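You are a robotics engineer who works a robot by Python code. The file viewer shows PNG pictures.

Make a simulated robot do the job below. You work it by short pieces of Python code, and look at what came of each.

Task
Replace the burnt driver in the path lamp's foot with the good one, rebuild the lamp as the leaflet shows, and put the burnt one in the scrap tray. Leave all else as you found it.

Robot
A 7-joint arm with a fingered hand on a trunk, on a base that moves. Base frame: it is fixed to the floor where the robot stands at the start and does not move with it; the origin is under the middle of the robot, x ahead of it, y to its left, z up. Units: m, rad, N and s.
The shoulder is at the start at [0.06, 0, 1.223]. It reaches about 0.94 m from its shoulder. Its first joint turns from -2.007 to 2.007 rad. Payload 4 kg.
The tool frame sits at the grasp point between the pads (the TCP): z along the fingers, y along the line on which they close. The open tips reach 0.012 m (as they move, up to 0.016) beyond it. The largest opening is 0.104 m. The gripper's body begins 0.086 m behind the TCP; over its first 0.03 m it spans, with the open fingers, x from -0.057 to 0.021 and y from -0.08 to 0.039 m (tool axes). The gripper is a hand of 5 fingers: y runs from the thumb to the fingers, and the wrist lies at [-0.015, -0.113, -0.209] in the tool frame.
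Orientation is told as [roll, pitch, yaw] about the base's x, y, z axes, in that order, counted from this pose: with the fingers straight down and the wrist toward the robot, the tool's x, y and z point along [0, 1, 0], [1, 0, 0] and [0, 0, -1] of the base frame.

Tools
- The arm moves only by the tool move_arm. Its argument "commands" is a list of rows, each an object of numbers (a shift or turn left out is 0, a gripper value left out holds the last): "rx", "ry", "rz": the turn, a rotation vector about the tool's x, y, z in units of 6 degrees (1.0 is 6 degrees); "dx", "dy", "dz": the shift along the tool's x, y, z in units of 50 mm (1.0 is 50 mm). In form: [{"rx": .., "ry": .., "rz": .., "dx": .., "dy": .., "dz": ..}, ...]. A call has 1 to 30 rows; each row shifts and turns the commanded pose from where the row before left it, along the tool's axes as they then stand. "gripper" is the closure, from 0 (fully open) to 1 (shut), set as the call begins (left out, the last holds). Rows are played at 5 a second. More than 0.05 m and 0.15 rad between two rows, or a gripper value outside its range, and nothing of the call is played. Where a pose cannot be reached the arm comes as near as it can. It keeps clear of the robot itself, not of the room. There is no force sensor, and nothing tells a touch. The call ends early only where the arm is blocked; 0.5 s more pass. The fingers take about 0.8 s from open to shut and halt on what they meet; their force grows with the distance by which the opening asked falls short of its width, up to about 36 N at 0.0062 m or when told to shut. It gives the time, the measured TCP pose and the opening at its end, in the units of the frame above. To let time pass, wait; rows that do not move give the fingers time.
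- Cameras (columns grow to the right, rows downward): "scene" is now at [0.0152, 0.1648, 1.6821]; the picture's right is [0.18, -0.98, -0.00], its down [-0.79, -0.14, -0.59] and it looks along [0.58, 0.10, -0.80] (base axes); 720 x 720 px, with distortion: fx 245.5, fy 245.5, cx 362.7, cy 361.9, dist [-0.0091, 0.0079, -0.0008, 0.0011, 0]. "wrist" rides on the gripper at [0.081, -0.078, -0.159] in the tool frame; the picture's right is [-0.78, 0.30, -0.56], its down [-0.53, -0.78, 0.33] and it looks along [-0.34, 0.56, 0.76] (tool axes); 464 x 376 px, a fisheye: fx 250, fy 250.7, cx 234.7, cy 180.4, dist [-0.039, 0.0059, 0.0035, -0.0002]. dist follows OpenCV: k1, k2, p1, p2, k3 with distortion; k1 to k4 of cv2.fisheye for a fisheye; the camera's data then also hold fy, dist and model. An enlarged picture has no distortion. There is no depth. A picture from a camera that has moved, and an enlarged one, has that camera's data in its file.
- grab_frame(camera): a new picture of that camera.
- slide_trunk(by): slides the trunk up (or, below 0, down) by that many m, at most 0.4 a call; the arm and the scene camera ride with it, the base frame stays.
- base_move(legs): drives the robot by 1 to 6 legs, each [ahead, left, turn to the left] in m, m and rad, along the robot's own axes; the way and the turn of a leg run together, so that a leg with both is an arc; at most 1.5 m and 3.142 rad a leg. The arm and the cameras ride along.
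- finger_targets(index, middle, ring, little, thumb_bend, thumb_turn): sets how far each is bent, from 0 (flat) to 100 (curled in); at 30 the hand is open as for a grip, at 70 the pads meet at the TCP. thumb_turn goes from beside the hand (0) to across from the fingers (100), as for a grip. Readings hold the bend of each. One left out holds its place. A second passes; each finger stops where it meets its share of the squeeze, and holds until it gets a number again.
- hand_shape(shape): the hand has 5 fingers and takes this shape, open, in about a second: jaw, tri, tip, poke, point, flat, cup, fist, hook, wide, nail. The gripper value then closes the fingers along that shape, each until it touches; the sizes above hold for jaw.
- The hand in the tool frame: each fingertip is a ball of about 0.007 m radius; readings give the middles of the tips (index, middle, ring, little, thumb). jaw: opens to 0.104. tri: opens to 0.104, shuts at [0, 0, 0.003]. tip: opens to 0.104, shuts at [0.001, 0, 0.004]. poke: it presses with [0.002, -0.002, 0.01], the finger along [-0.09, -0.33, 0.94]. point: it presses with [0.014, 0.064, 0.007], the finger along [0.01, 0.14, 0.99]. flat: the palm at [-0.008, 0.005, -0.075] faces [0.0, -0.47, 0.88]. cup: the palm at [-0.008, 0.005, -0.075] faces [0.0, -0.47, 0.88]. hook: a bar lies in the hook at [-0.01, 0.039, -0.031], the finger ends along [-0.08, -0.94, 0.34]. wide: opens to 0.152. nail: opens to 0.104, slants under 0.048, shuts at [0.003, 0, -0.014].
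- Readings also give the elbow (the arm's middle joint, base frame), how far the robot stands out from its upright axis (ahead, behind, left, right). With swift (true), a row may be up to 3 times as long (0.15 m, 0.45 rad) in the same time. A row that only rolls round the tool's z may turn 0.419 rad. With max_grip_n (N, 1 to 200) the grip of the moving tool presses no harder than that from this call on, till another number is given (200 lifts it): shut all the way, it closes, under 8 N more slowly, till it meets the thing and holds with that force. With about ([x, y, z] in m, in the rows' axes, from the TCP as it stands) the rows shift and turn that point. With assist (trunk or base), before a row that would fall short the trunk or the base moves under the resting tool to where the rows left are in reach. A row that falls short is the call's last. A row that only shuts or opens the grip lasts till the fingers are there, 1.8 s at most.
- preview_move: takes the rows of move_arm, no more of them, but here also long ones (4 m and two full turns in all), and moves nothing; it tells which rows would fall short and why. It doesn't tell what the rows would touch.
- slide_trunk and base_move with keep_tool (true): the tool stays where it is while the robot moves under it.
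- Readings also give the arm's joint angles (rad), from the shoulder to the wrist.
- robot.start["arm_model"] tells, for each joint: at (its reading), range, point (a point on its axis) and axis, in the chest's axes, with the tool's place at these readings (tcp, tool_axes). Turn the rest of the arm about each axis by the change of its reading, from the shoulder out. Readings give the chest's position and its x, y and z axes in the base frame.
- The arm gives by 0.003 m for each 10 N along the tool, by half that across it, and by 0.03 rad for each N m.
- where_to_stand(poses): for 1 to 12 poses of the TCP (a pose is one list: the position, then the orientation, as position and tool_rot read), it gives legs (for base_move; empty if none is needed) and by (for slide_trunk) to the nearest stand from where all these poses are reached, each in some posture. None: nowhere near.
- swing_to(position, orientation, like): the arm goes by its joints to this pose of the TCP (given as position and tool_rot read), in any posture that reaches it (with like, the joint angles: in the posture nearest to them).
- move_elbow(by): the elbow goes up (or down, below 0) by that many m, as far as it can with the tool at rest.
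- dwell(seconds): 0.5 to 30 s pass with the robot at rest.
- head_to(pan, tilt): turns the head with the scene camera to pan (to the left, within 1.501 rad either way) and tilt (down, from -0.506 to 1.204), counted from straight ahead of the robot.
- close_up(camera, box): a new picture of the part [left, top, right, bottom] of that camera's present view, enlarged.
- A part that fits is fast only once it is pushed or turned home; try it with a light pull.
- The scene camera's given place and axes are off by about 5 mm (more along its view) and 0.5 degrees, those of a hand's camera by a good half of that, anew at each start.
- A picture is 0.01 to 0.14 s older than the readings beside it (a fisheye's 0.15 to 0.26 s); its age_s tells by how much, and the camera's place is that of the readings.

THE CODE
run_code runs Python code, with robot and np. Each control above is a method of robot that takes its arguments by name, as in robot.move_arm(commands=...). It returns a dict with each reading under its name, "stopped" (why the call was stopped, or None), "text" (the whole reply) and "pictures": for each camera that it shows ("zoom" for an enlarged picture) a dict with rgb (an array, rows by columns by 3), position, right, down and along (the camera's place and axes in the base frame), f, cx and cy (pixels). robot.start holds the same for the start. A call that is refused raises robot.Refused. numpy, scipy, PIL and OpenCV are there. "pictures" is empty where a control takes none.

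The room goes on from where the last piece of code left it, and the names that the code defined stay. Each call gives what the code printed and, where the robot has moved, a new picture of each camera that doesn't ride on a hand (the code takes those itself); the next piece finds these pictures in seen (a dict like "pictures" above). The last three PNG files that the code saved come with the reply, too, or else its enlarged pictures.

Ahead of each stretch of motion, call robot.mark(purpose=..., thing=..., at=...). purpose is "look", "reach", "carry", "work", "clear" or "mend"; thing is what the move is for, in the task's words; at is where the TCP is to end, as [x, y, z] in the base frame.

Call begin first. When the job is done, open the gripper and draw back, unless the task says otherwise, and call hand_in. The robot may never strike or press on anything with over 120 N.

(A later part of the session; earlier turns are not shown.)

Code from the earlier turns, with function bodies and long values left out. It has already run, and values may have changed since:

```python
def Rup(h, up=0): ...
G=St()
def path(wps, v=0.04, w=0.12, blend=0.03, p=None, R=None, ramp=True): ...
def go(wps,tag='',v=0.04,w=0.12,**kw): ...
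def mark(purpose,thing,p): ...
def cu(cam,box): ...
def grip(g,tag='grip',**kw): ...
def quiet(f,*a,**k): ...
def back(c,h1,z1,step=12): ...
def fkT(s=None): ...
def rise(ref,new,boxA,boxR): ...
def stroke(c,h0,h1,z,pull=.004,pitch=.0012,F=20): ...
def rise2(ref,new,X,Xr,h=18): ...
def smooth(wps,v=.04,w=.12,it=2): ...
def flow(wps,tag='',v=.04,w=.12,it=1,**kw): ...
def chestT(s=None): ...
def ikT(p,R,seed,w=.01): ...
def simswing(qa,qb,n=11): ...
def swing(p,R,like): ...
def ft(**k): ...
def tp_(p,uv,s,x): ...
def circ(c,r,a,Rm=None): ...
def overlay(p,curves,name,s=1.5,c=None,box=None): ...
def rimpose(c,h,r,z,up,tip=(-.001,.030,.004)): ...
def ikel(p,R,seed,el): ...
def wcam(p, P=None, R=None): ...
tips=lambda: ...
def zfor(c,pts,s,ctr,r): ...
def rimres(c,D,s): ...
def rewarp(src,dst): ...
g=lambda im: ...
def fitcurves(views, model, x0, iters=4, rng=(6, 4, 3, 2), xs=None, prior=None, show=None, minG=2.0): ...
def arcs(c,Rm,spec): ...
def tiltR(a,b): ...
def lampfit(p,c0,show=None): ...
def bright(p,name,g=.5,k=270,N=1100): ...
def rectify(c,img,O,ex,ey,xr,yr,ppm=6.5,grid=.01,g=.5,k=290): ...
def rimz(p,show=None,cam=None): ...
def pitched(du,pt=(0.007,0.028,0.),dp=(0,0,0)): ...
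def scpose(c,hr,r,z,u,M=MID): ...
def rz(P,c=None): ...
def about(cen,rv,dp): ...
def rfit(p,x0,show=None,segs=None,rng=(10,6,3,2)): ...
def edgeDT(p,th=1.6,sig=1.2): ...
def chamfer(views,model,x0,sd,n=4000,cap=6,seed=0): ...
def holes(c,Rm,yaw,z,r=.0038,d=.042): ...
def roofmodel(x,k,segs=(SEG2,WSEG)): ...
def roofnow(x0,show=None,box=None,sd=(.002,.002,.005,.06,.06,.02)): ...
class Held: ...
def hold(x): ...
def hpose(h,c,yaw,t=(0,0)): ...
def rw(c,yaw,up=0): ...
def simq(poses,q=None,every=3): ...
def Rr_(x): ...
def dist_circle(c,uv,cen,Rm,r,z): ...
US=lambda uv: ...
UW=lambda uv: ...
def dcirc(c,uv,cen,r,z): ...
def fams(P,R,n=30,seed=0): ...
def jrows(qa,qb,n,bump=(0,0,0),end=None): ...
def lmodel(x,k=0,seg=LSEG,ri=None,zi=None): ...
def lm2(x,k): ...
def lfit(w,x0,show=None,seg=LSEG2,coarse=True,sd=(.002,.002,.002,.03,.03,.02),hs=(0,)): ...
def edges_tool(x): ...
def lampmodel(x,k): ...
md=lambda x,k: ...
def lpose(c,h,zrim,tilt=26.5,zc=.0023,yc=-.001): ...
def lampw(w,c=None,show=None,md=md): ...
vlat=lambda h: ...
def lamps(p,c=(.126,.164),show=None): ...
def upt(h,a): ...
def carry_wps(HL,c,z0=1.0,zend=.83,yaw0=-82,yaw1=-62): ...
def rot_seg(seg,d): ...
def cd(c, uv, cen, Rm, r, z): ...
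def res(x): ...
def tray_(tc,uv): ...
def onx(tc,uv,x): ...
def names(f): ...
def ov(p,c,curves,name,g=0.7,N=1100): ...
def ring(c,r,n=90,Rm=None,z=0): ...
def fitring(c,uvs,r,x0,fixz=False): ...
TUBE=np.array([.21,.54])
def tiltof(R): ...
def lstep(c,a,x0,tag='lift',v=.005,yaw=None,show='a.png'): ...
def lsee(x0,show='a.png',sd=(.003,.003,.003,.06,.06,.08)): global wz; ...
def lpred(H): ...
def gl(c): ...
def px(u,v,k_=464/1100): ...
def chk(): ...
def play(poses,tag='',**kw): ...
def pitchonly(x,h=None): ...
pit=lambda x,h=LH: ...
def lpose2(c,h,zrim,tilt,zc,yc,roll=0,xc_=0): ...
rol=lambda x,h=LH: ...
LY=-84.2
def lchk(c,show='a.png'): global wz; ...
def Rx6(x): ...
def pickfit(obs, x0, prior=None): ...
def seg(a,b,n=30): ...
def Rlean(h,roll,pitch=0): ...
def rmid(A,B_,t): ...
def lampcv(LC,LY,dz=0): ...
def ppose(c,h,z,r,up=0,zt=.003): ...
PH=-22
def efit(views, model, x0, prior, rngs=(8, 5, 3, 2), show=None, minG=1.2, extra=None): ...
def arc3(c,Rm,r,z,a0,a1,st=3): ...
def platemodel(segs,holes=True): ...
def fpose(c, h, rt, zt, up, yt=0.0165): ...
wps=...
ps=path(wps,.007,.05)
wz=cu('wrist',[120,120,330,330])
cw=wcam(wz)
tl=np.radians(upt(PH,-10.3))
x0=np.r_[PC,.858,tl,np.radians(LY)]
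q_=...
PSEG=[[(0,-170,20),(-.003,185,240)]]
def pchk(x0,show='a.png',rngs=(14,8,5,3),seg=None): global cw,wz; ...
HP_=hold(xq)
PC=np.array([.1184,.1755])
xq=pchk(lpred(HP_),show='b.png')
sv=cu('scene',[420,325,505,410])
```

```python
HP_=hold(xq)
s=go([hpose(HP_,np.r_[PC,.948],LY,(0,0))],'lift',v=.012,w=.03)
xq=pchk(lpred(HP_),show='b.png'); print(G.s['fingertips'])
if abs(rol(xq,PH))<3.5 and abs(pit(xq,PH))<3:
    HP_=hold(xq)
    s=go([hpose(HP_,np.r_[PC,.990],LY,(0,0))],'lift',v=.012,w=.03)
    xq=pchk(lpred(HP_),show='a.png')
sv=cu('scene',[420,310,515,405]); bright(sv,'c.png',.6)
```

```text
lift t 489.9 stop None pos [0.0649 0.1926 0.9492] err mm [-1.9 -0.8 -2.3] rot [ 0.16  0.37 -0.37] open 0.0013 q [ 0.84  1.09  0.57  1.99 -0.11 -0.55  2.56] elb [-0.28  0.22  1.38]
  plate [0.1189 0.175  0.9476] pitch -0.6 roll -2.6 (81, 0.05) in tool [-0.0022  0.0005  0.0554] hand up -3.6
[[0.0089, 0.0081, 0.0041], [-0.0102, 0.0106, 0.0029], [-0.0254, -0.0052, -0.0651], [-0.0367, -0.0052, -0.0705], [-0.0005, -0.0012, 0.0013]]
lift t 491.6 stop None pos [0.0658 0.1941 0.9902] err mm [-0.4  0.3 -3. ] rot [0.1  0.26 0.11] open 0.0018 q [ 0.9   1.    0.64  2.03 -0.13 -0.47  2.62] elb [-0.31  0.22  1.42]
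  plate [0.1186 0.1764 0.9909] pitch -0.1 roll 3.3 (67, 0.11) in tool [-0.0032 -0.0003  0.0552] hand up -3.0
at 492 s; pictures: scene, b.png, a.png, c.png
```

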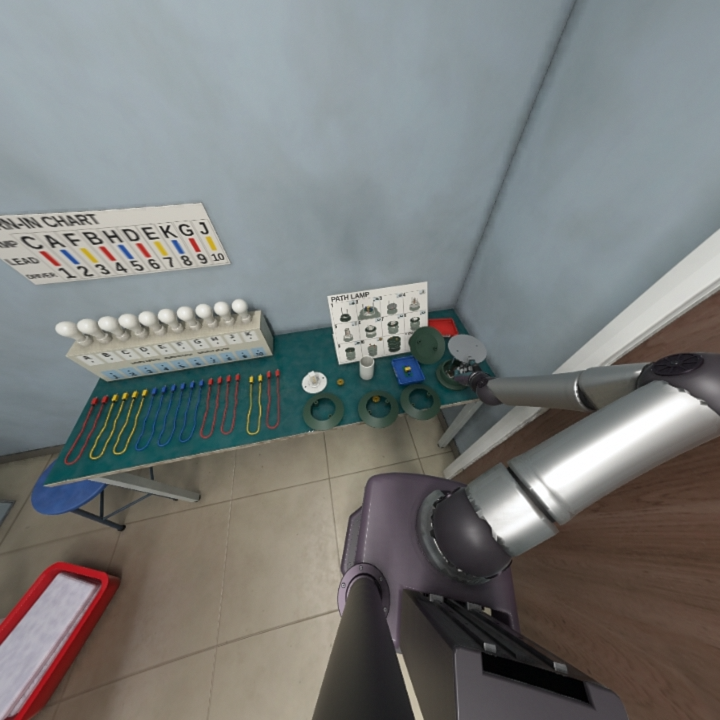

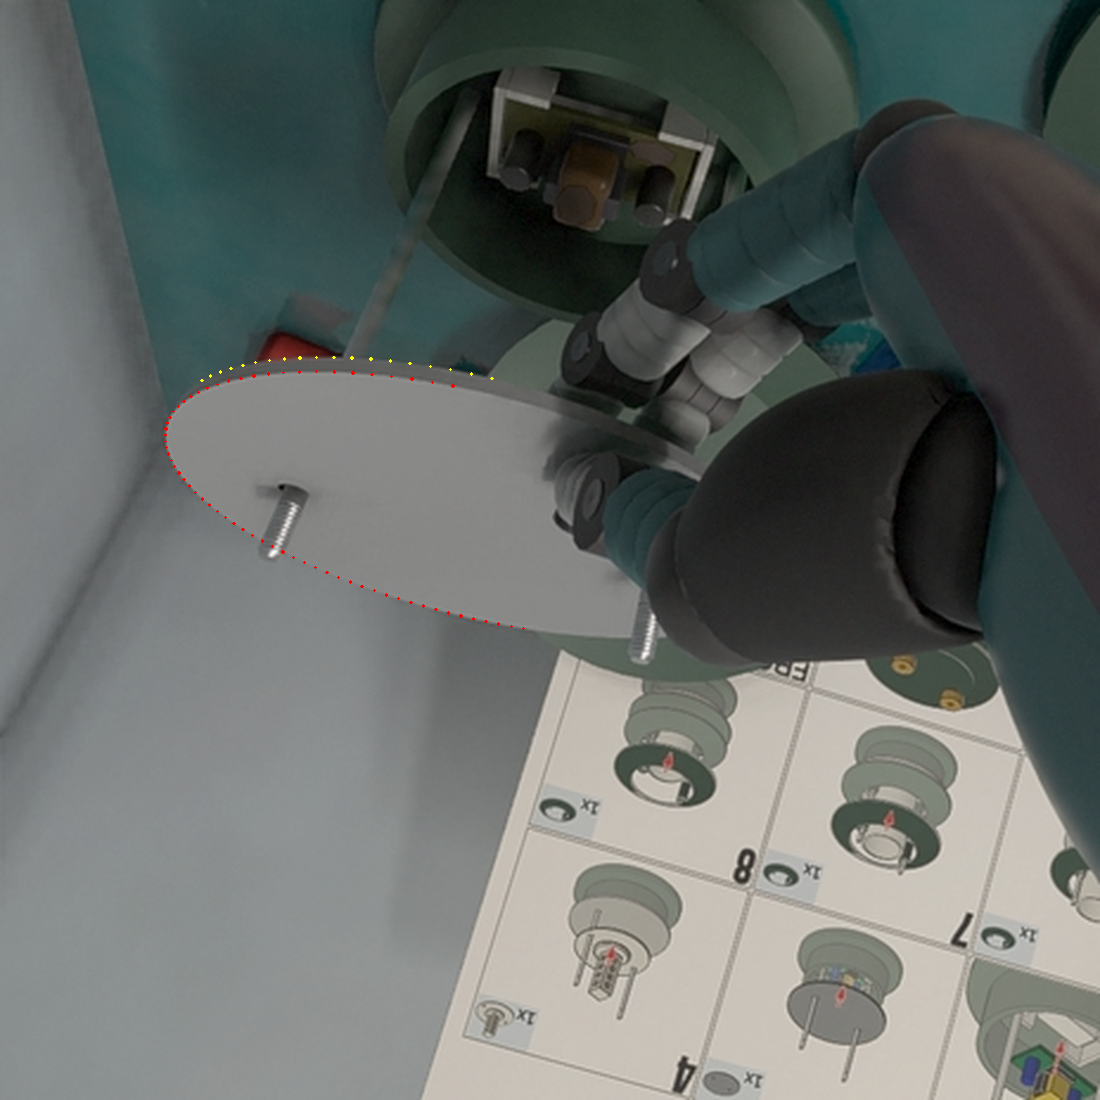

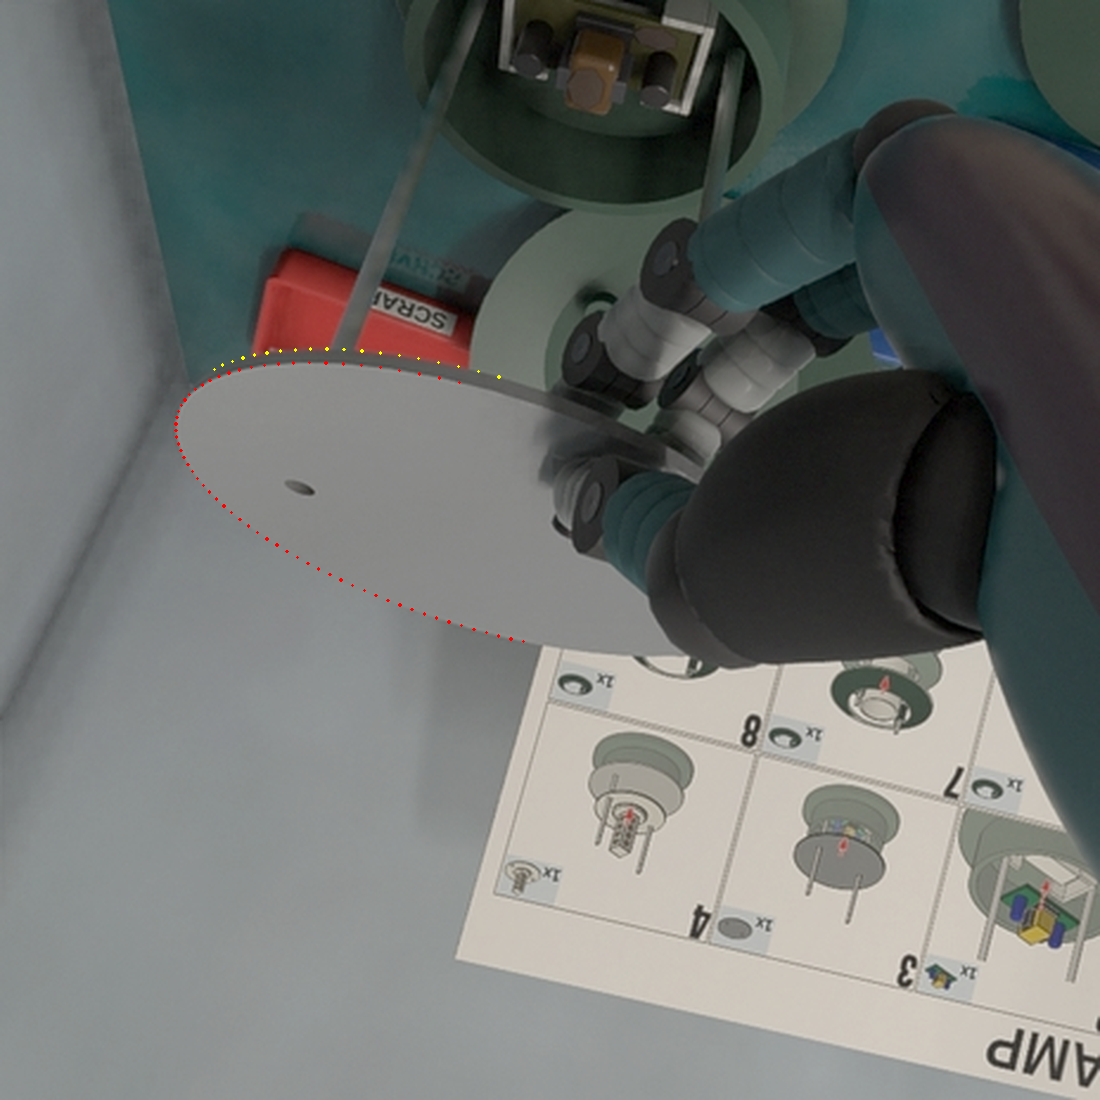

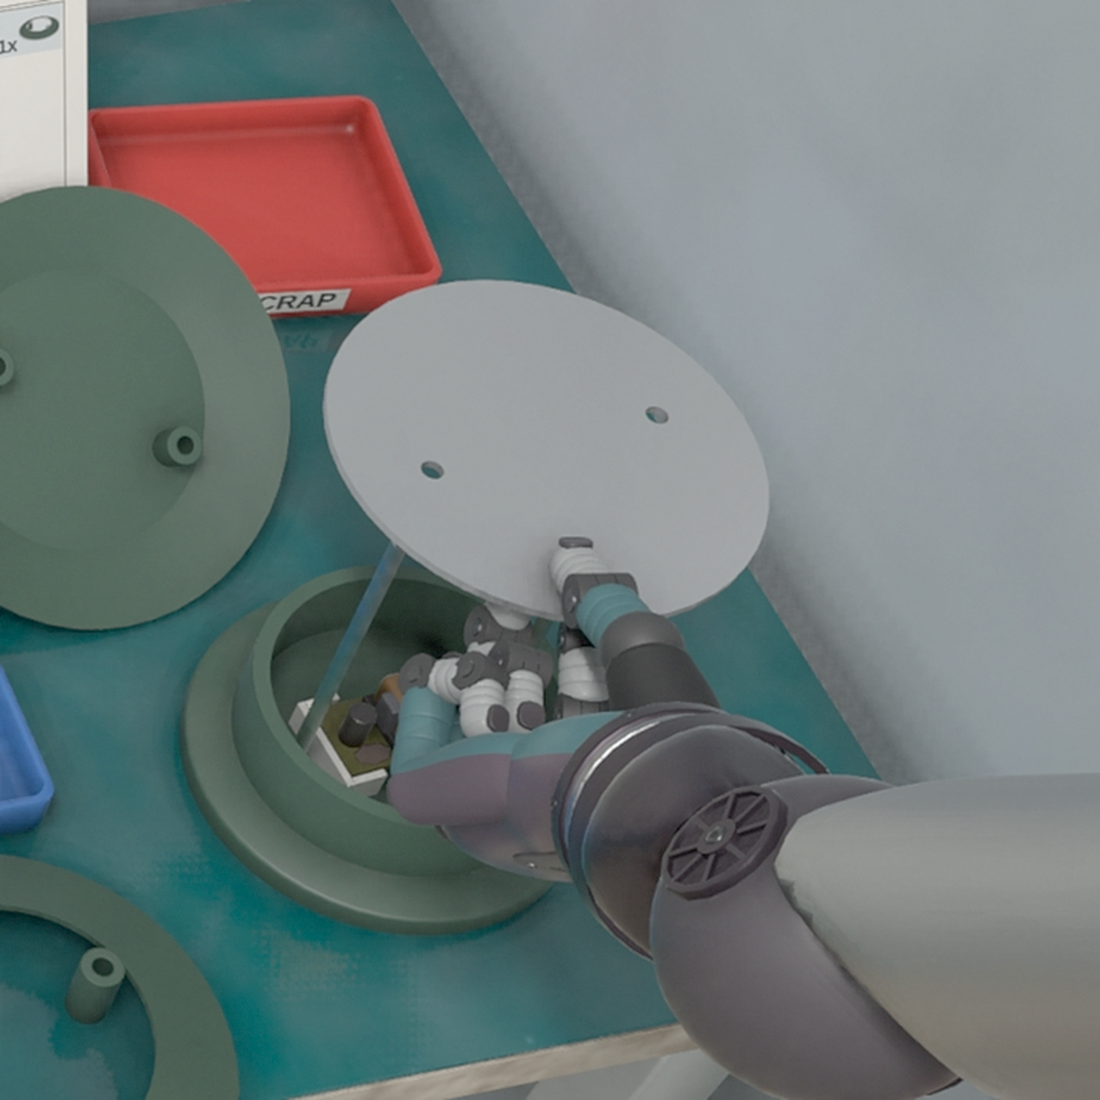

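```python
HP_=hold(xq); PYAW=LY+14
wps=[hpose(HP_,[.122,.27,.993],LY+3,(0,0)),hpose(HP_,[.185,.48,.965],LY+12,(0,0)),hpose(HP_,np.r_[TUBE,.94],PYAW,(0,0)),hpose(HP_,np.r_[TUBE,.918],PYAW,(0,0))]
ps=smooth(wps,.03,.06); simq(ps,every=4)
s=play(ps,'carry')
PH=-8
xq=pchk(lpred(HP_),show=None)
ov(wz,cw,[ring([*TUBE,.803],.0285),ring([*TUBE,.898],.0285),ring(xq[:3],.07,90,Rx6(xq))],'a.png')
sv=cu('scene',[320,320,420,420]); bright(sv,'b.png',.6)
```

```text
0 [0.067 0.213 0.994] [ 0.86  0.98  0.63  2.07 -0.09 -0.52  2.61] 0.0 elb [-0.29  0.23  1.42] wr [-0.12  0.29  1.12]
4 [0.079 0.318 0.99 ] [ 0.6   0.97  0.61  2.2   0.11 -0.74  2.54] 0.0 elb [-0.23  0.27  1.42] wr [-0.11  0.39  1.11]
8 [0.111 0.425 0.976] [ 0.33  1.05  0.65  2.17  0.3  -0.89  2.48] 0.0 elb [-0.16  0.31  1.4 ] wr [-0.08  0.48  1.1 ]
12 [0.146 0.523 0.948] [ 0.08  1.18  0.68  2.03  0.43 -0.97  2.43] 0.0 elb [-0.1   0.36  1.36] wr [-0.05  0.56  1.07]
14 [0.155 0.544 0.92 ] [ 0.01  1.27  0.67  1.95  0.41 -0.99  2.43] 0.0 elb [-0.08  0.38  1.33] wr [-0.05  0.58  1.04]
carry t 495.2 stop None pos [0.1558 0.5437 0.9191] err mm [ 0.8 -0.7 -1.2] rot [-0.14  0.26 -0.12] open 0.0018 q [ 0.02  1.26  0.67  1.96  0.42 -1.    2.42] elb [-0.08  0.38  1.33]
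  plate [0.2095 0.5397 0.9174] pitch -1.1 roll -3.0 (83, 0.21) in tool [-0.0028  0.0003  0.0547] hand up -2.9
at 495 s; pictures: scene, a.png, b.png
```

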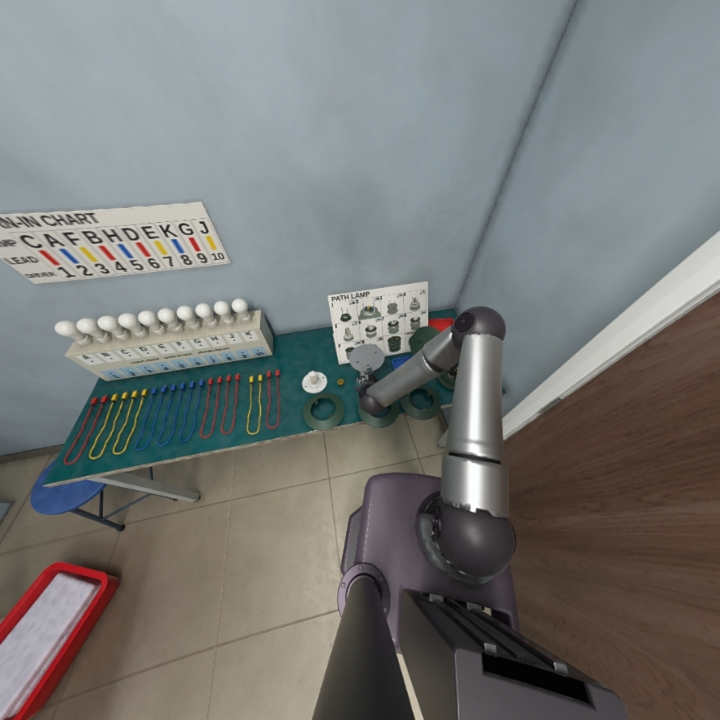

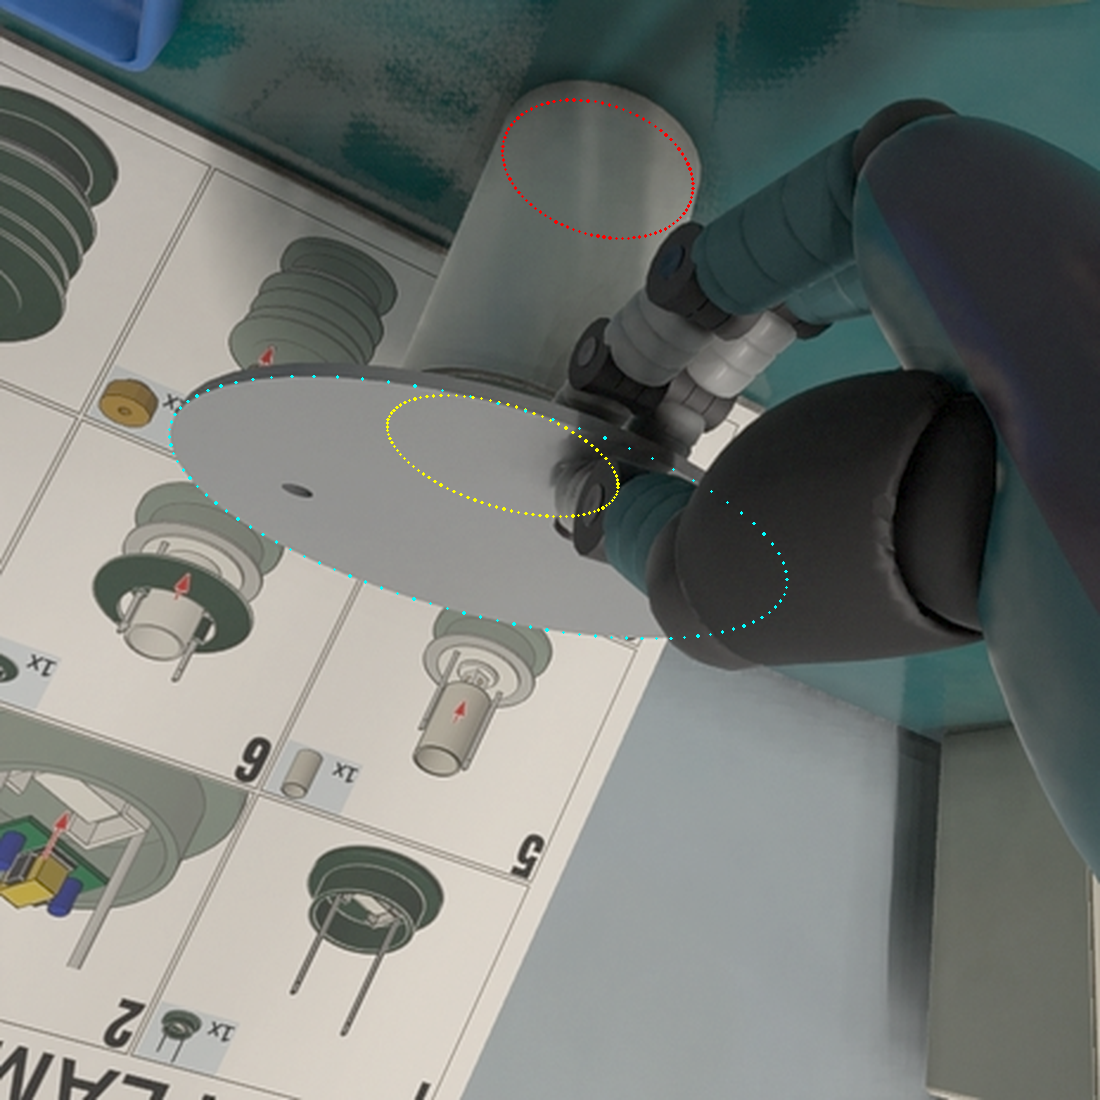

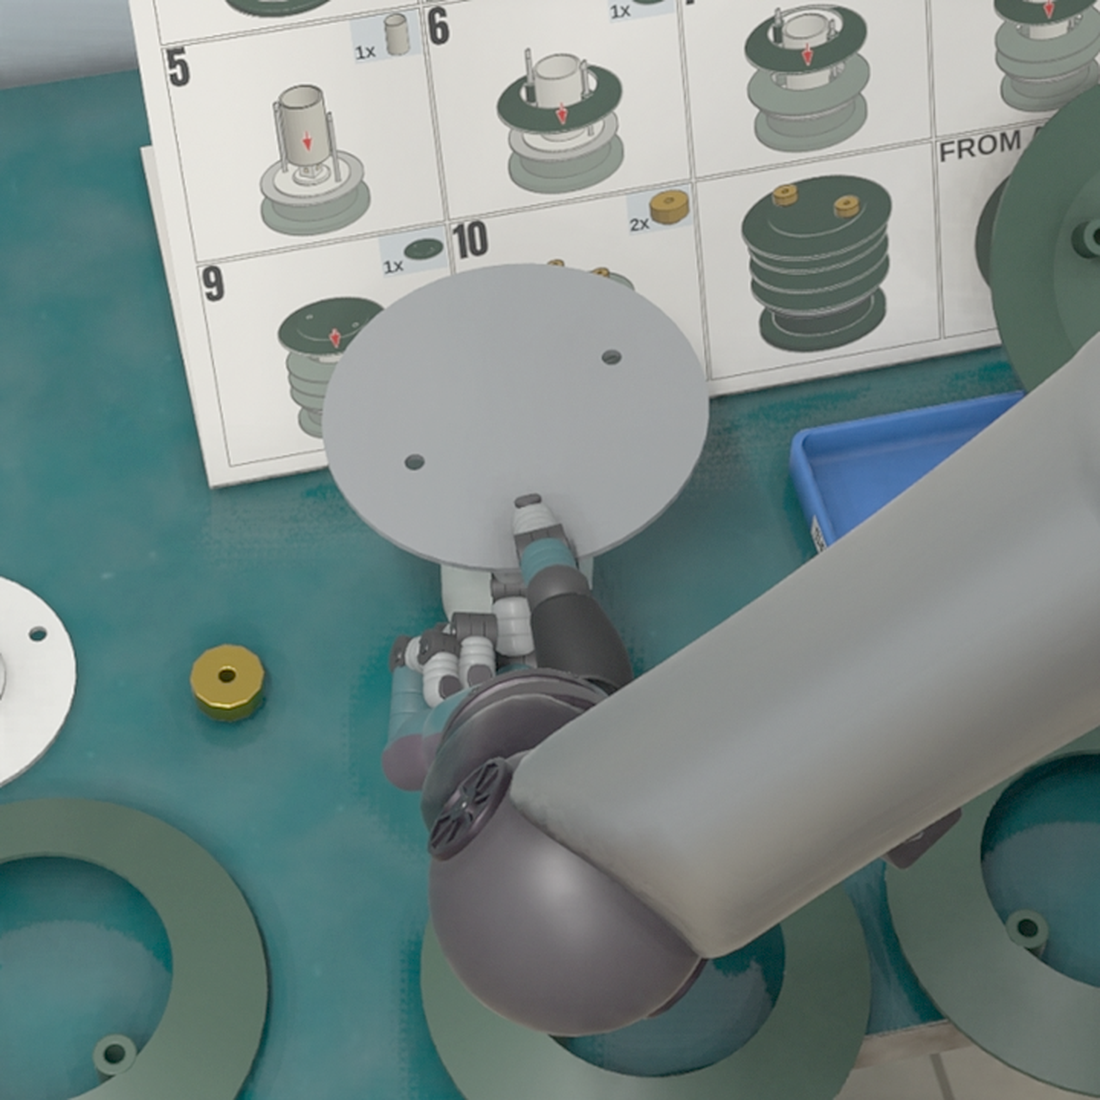

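```python
def tubemodel(camp,L=.095,r=.029,base=(120,260),top=(185,225),sil=((.005,.085),(.005,.02))):
    def md(x,i):
        out=[]
        if base: out.append(arc3(x[:3],np.eye(3),r,0,*base,5))
        if top: out.append(arc3(x[:3],np.eye(3),r,L,*top,4))
        d=camp[:2]-x[:2]; D=np.linalg.norm(d); a=np.arctan2(d[1],d[0]); b=np.arccos(r/D)
        for sg,zz in zip((1,-1),sil):
            if zz: out.append(seg(np.r_[x[:2]+r*np.array([np.cos(a+sg*b),np.sin(a+sg*b)]),x[2]+zz[0]],np.r_[x[:2]+r*np.array([np.cos(a+sg*b),np.sin(a+sg*b)]),x[2]+zz[1]],14))
        return out
    return md
xt,q_=efit([(wz,cw)],tubemodel(cw['position'],base=(135,275),top=(200,245)),np.r_[TUBE+[-.002,0],.798],[.005,.005,.005],rngs=(6,4,3),show=['a.png']); print(xt,q_)
```

```text
[0.2031 0.5377 0.8034] (65, 0.22)
at 495 s; pictures: a.png
```

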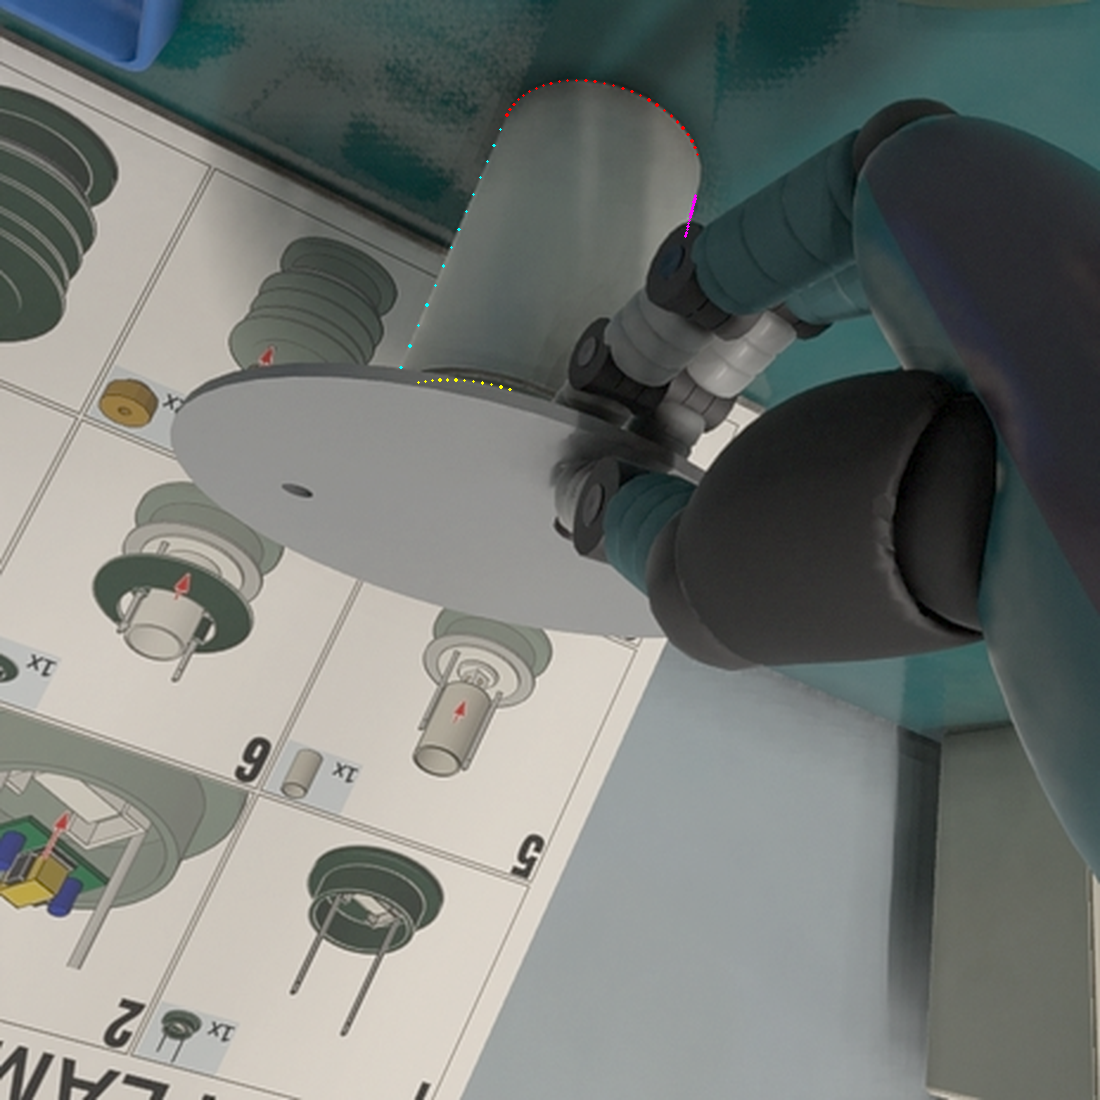

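```python
HP_=hold(xq); TUBE2=np.array([.2035,.538])
s=go([hpose(HP_,np.r_[TUBE2,.908],PYAW,(0,0)),hpose(HP_,np.r_[TUBE2,.8995],PYAW,(0,0))],'set down',v=.006,w=.03)
xq=pchk(lpred(HP_),show='a.png')
print(G.s['fingertips'])
```

```text
set down t 496.6 stop None pos [0.1497 0.5415 0.9017] err mm [ 0.8 -1.1  0.5] rot [-0.08  0.17 -0.12] open 0.0018 q [ 0.04  1.33  0.65  1.95  0.3  -1.02  2.5 ] elb [-0.08  0.36  1.31]
  plate [0.1758 0.5385 0.9108] pitch -2.1 roll -1.0 (80, 0.62) in tool [-0.0007 -0.0104  0.0269] hand up -1.7
[[0.0082, 0.0064, 0.0032], [-0.0066, 0.0101, 0.0023], [-0.0254, -0.0052, -0.0651], [-0.0367, -0.0052, -0.0705], [-0.0012, -0.0021, 0.0013]]
at 497 s; pictures: scene, a.png
```

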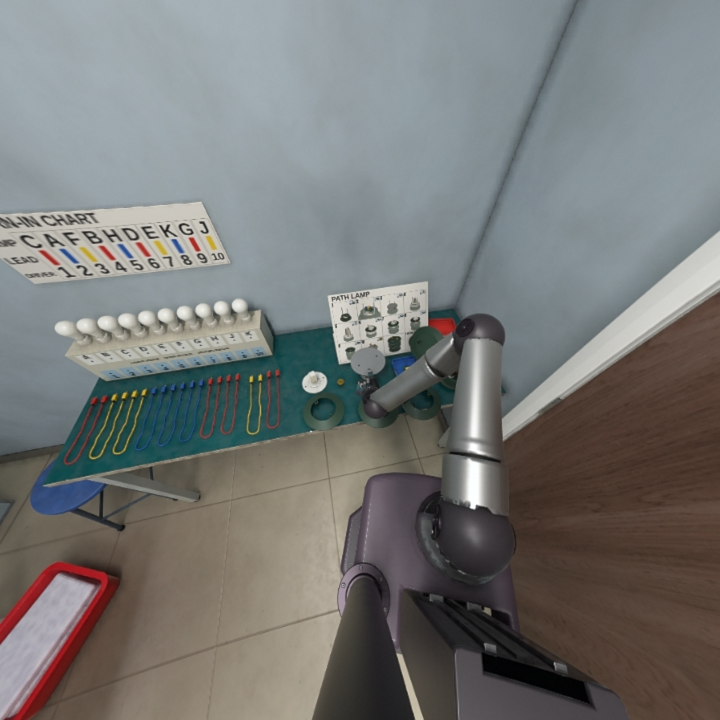

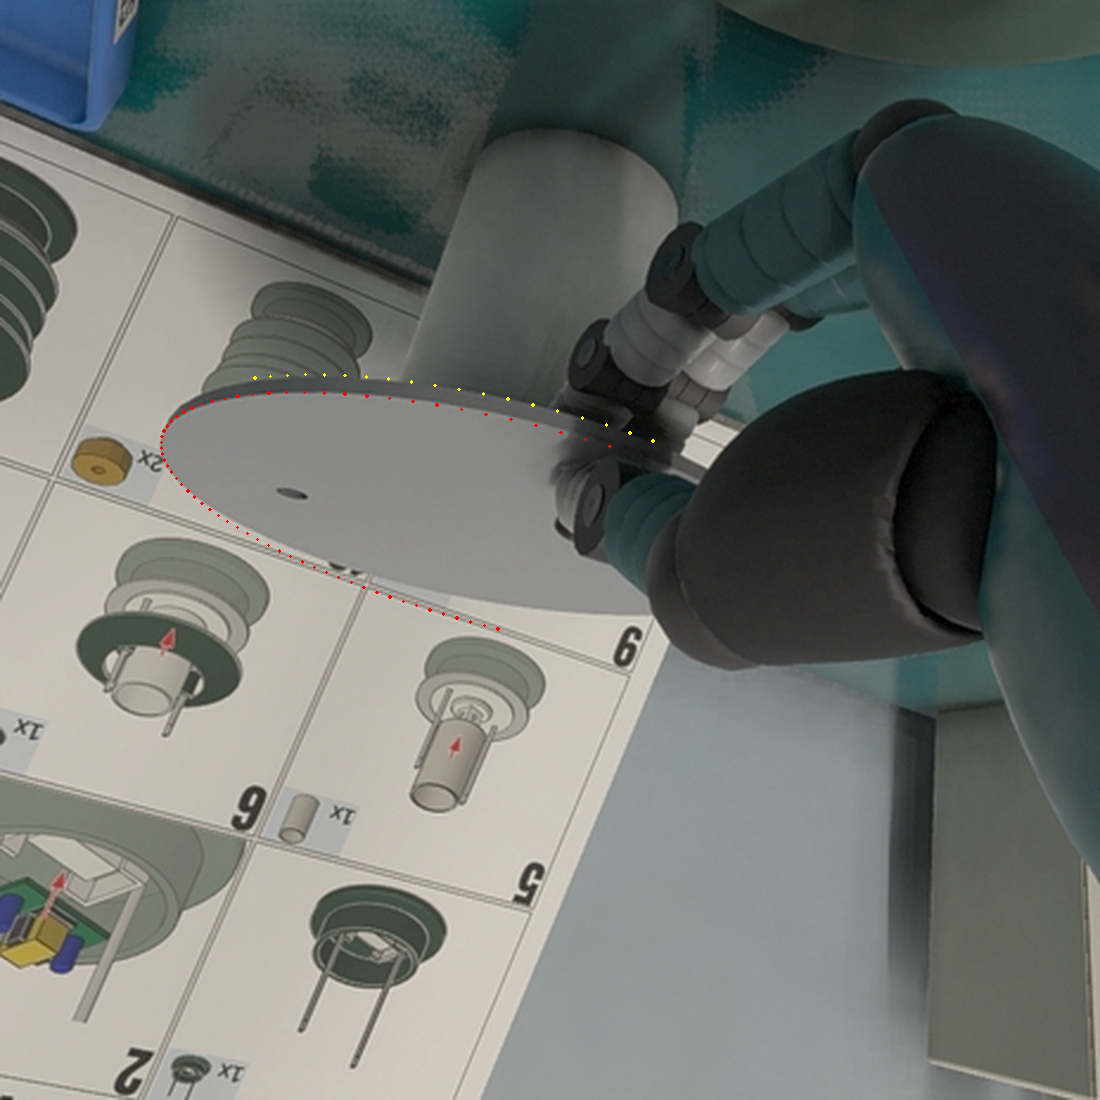

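```python
def pbest(x0,rolls=(-10,-5,0,5),pits=(-3,0,3),show='a.png',seg=None):
    best=None
    for r_ in rolls:
        for p_ in pits:
            h=np.radians(PH); x1=x0.copy(); x1[3:5]+=np.radians(r_)*np.array([np.cos(h),np.sin(h)])+np.radians(upt(PH,p_))
            x1[2]+=.054*np.radians(p_)
            x,q_=efit([(wz,cw)],platemodel(seg or PSEG,False),x1,[.002,.002,.002,.05,.05,.001],rngs=(6,4,2))
            sc_=q_[1]/q_[0]+np.linalg.norm(x[:2]-x0[:2])*.3
            if best is None or sc_<best[0]: best=(sc_,x,q_)
    x=best[1]; ov(wz,cw,platemodel(seg or PSEG,False)(x,0),show)
    print('  plate',np.round(x[:3],4),'pitch %.1f roll %.1f'%(pit(x,PH),rol(x,PH)),best[2]); return x
xq=pbest(lpred(HP_))
sv=cu('scene',[330,330,410,410]); bright(sv,'b.png',.6)
```

```text
plate [0.2036 0.5373 0.8984] pitch -0.8 roll -4.0 (81, 0.07)
at 497 s; pictures: a.png, b.png
```

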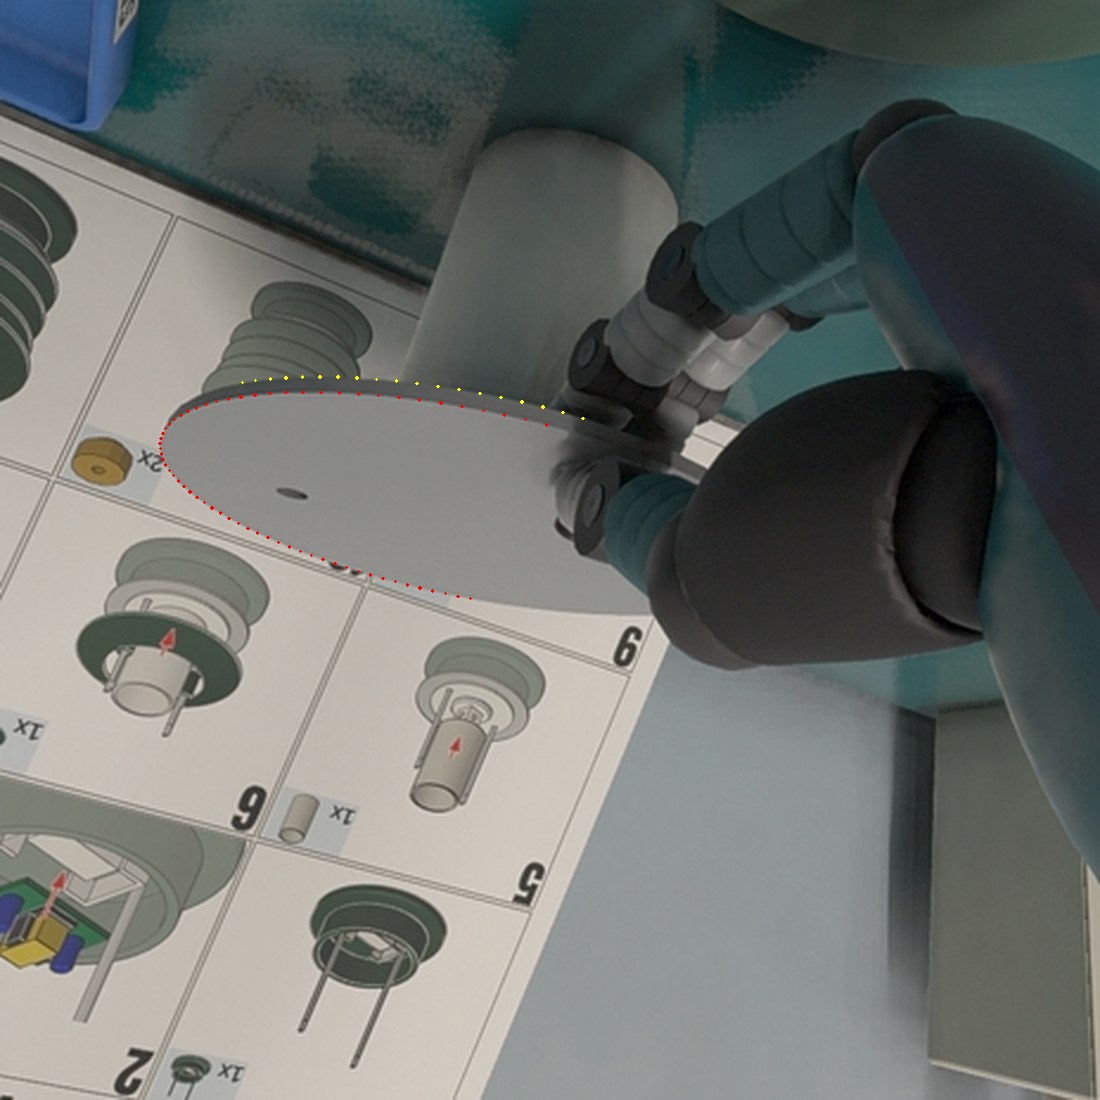

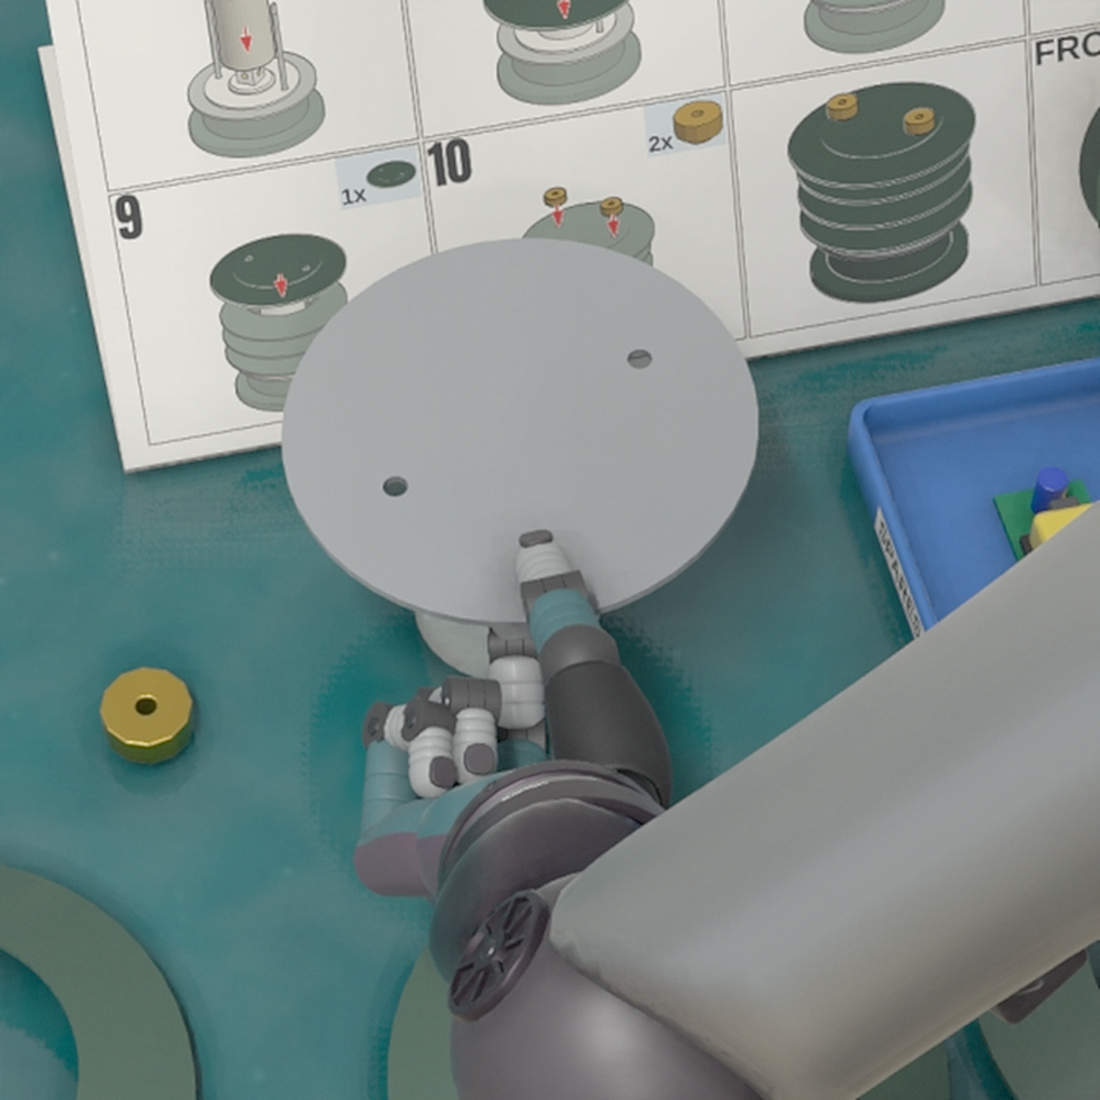

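```python
import inspect
sz=cu('scene',[280,300,500,520]); bright(sz,'a.png',g=.6)
wz=cu('wrist',[120,120,330,330]); bright(wz,'b.png',g=.6)
```

```text
at 497 s; pictures: a.png, b.png
```

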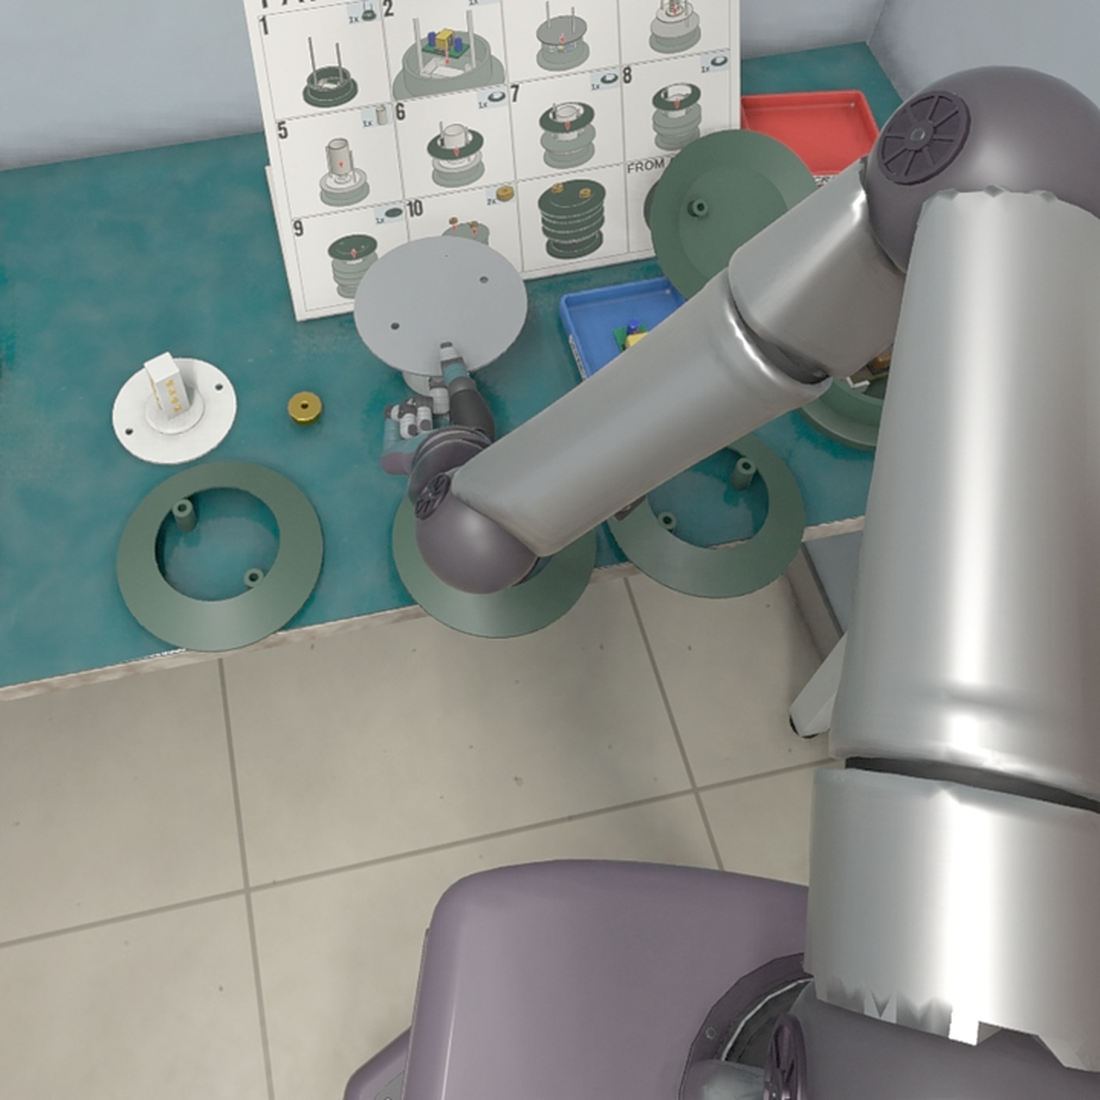

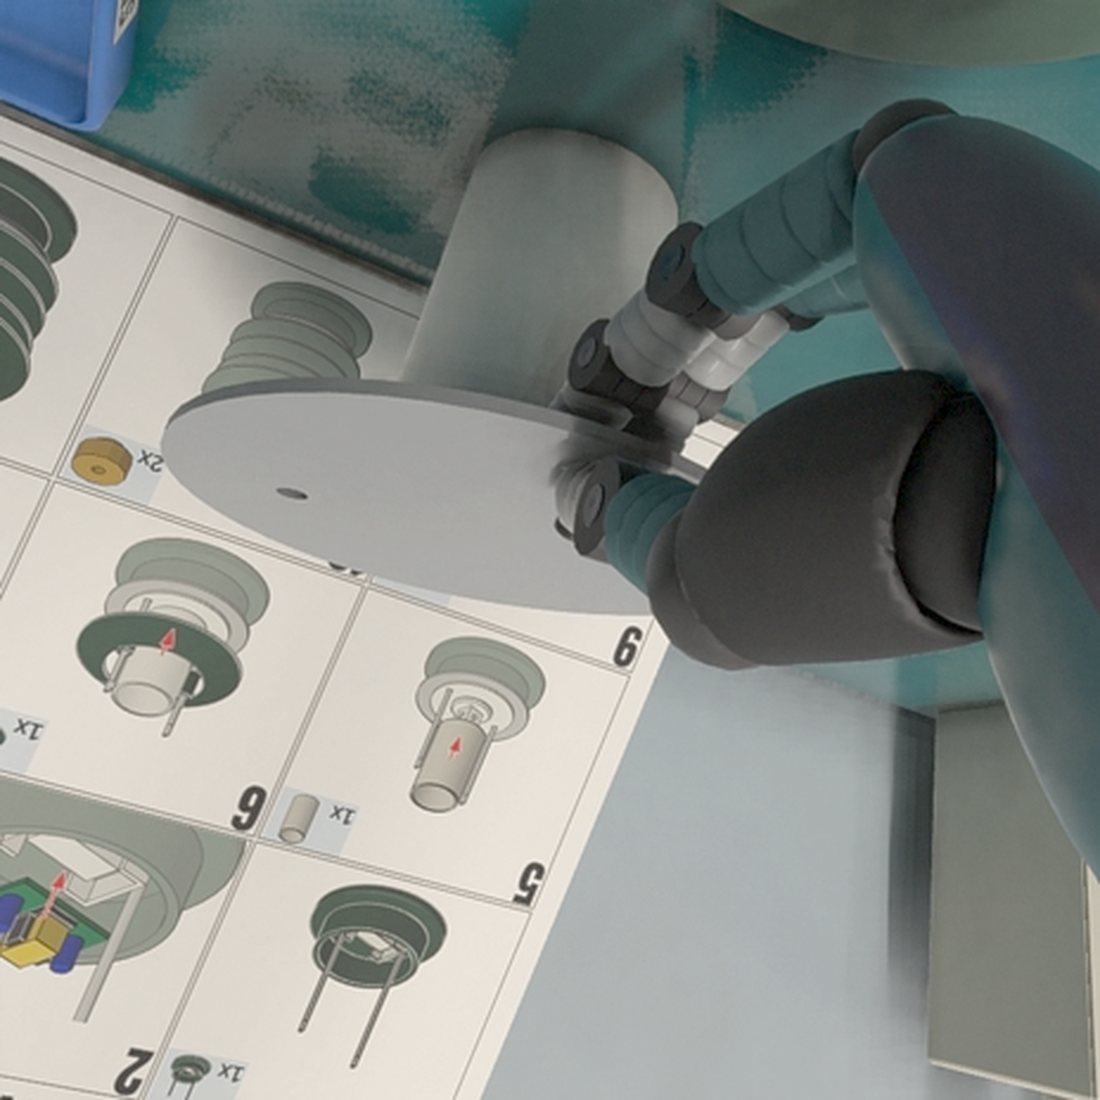

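```python
mark('clear','grey plate',G.p)
s=grip(0.84)
x0=np.array([0.2036,0.5373,0.8984,0,0,np.radians(PYAW)])
xp=pchk(x0,'a.png')
sz=cu('scene',[330,335,410,415]); bright(sz,'b.png',g=.6)
```

```text
grip t 498.1 stop None pos [0.1496 0.5415 0.9015] err mm [ 0.7 -1.1  0.3] rot [-0.08  0.17 -0.12] open 0.0168 q [ 0.04  1.33  0.65  1.95  0.3  -1.02  2.51] elb [-0.08  0.36  1.31]
   tips [[0.0075, 0.016, 0.0043], [-0.0073, 0.0149, 0.004], [-0.0248, -0.0072, -0.0567], [-0.036, -0.0079, -0.062], [0.0002, -0.0167, 0.0029]] [64.0, 64.0, 96.0, 96.0, 64.0, 100.0]
  plate [0.2039 0.5372 0.8971] pitch 0.0 roll 0.1 (83, 0.19) in tool [-0.0017  0.0026  0.0553] hand up -1.7
at 498 s; pictures: scene, a.png, b.png
```

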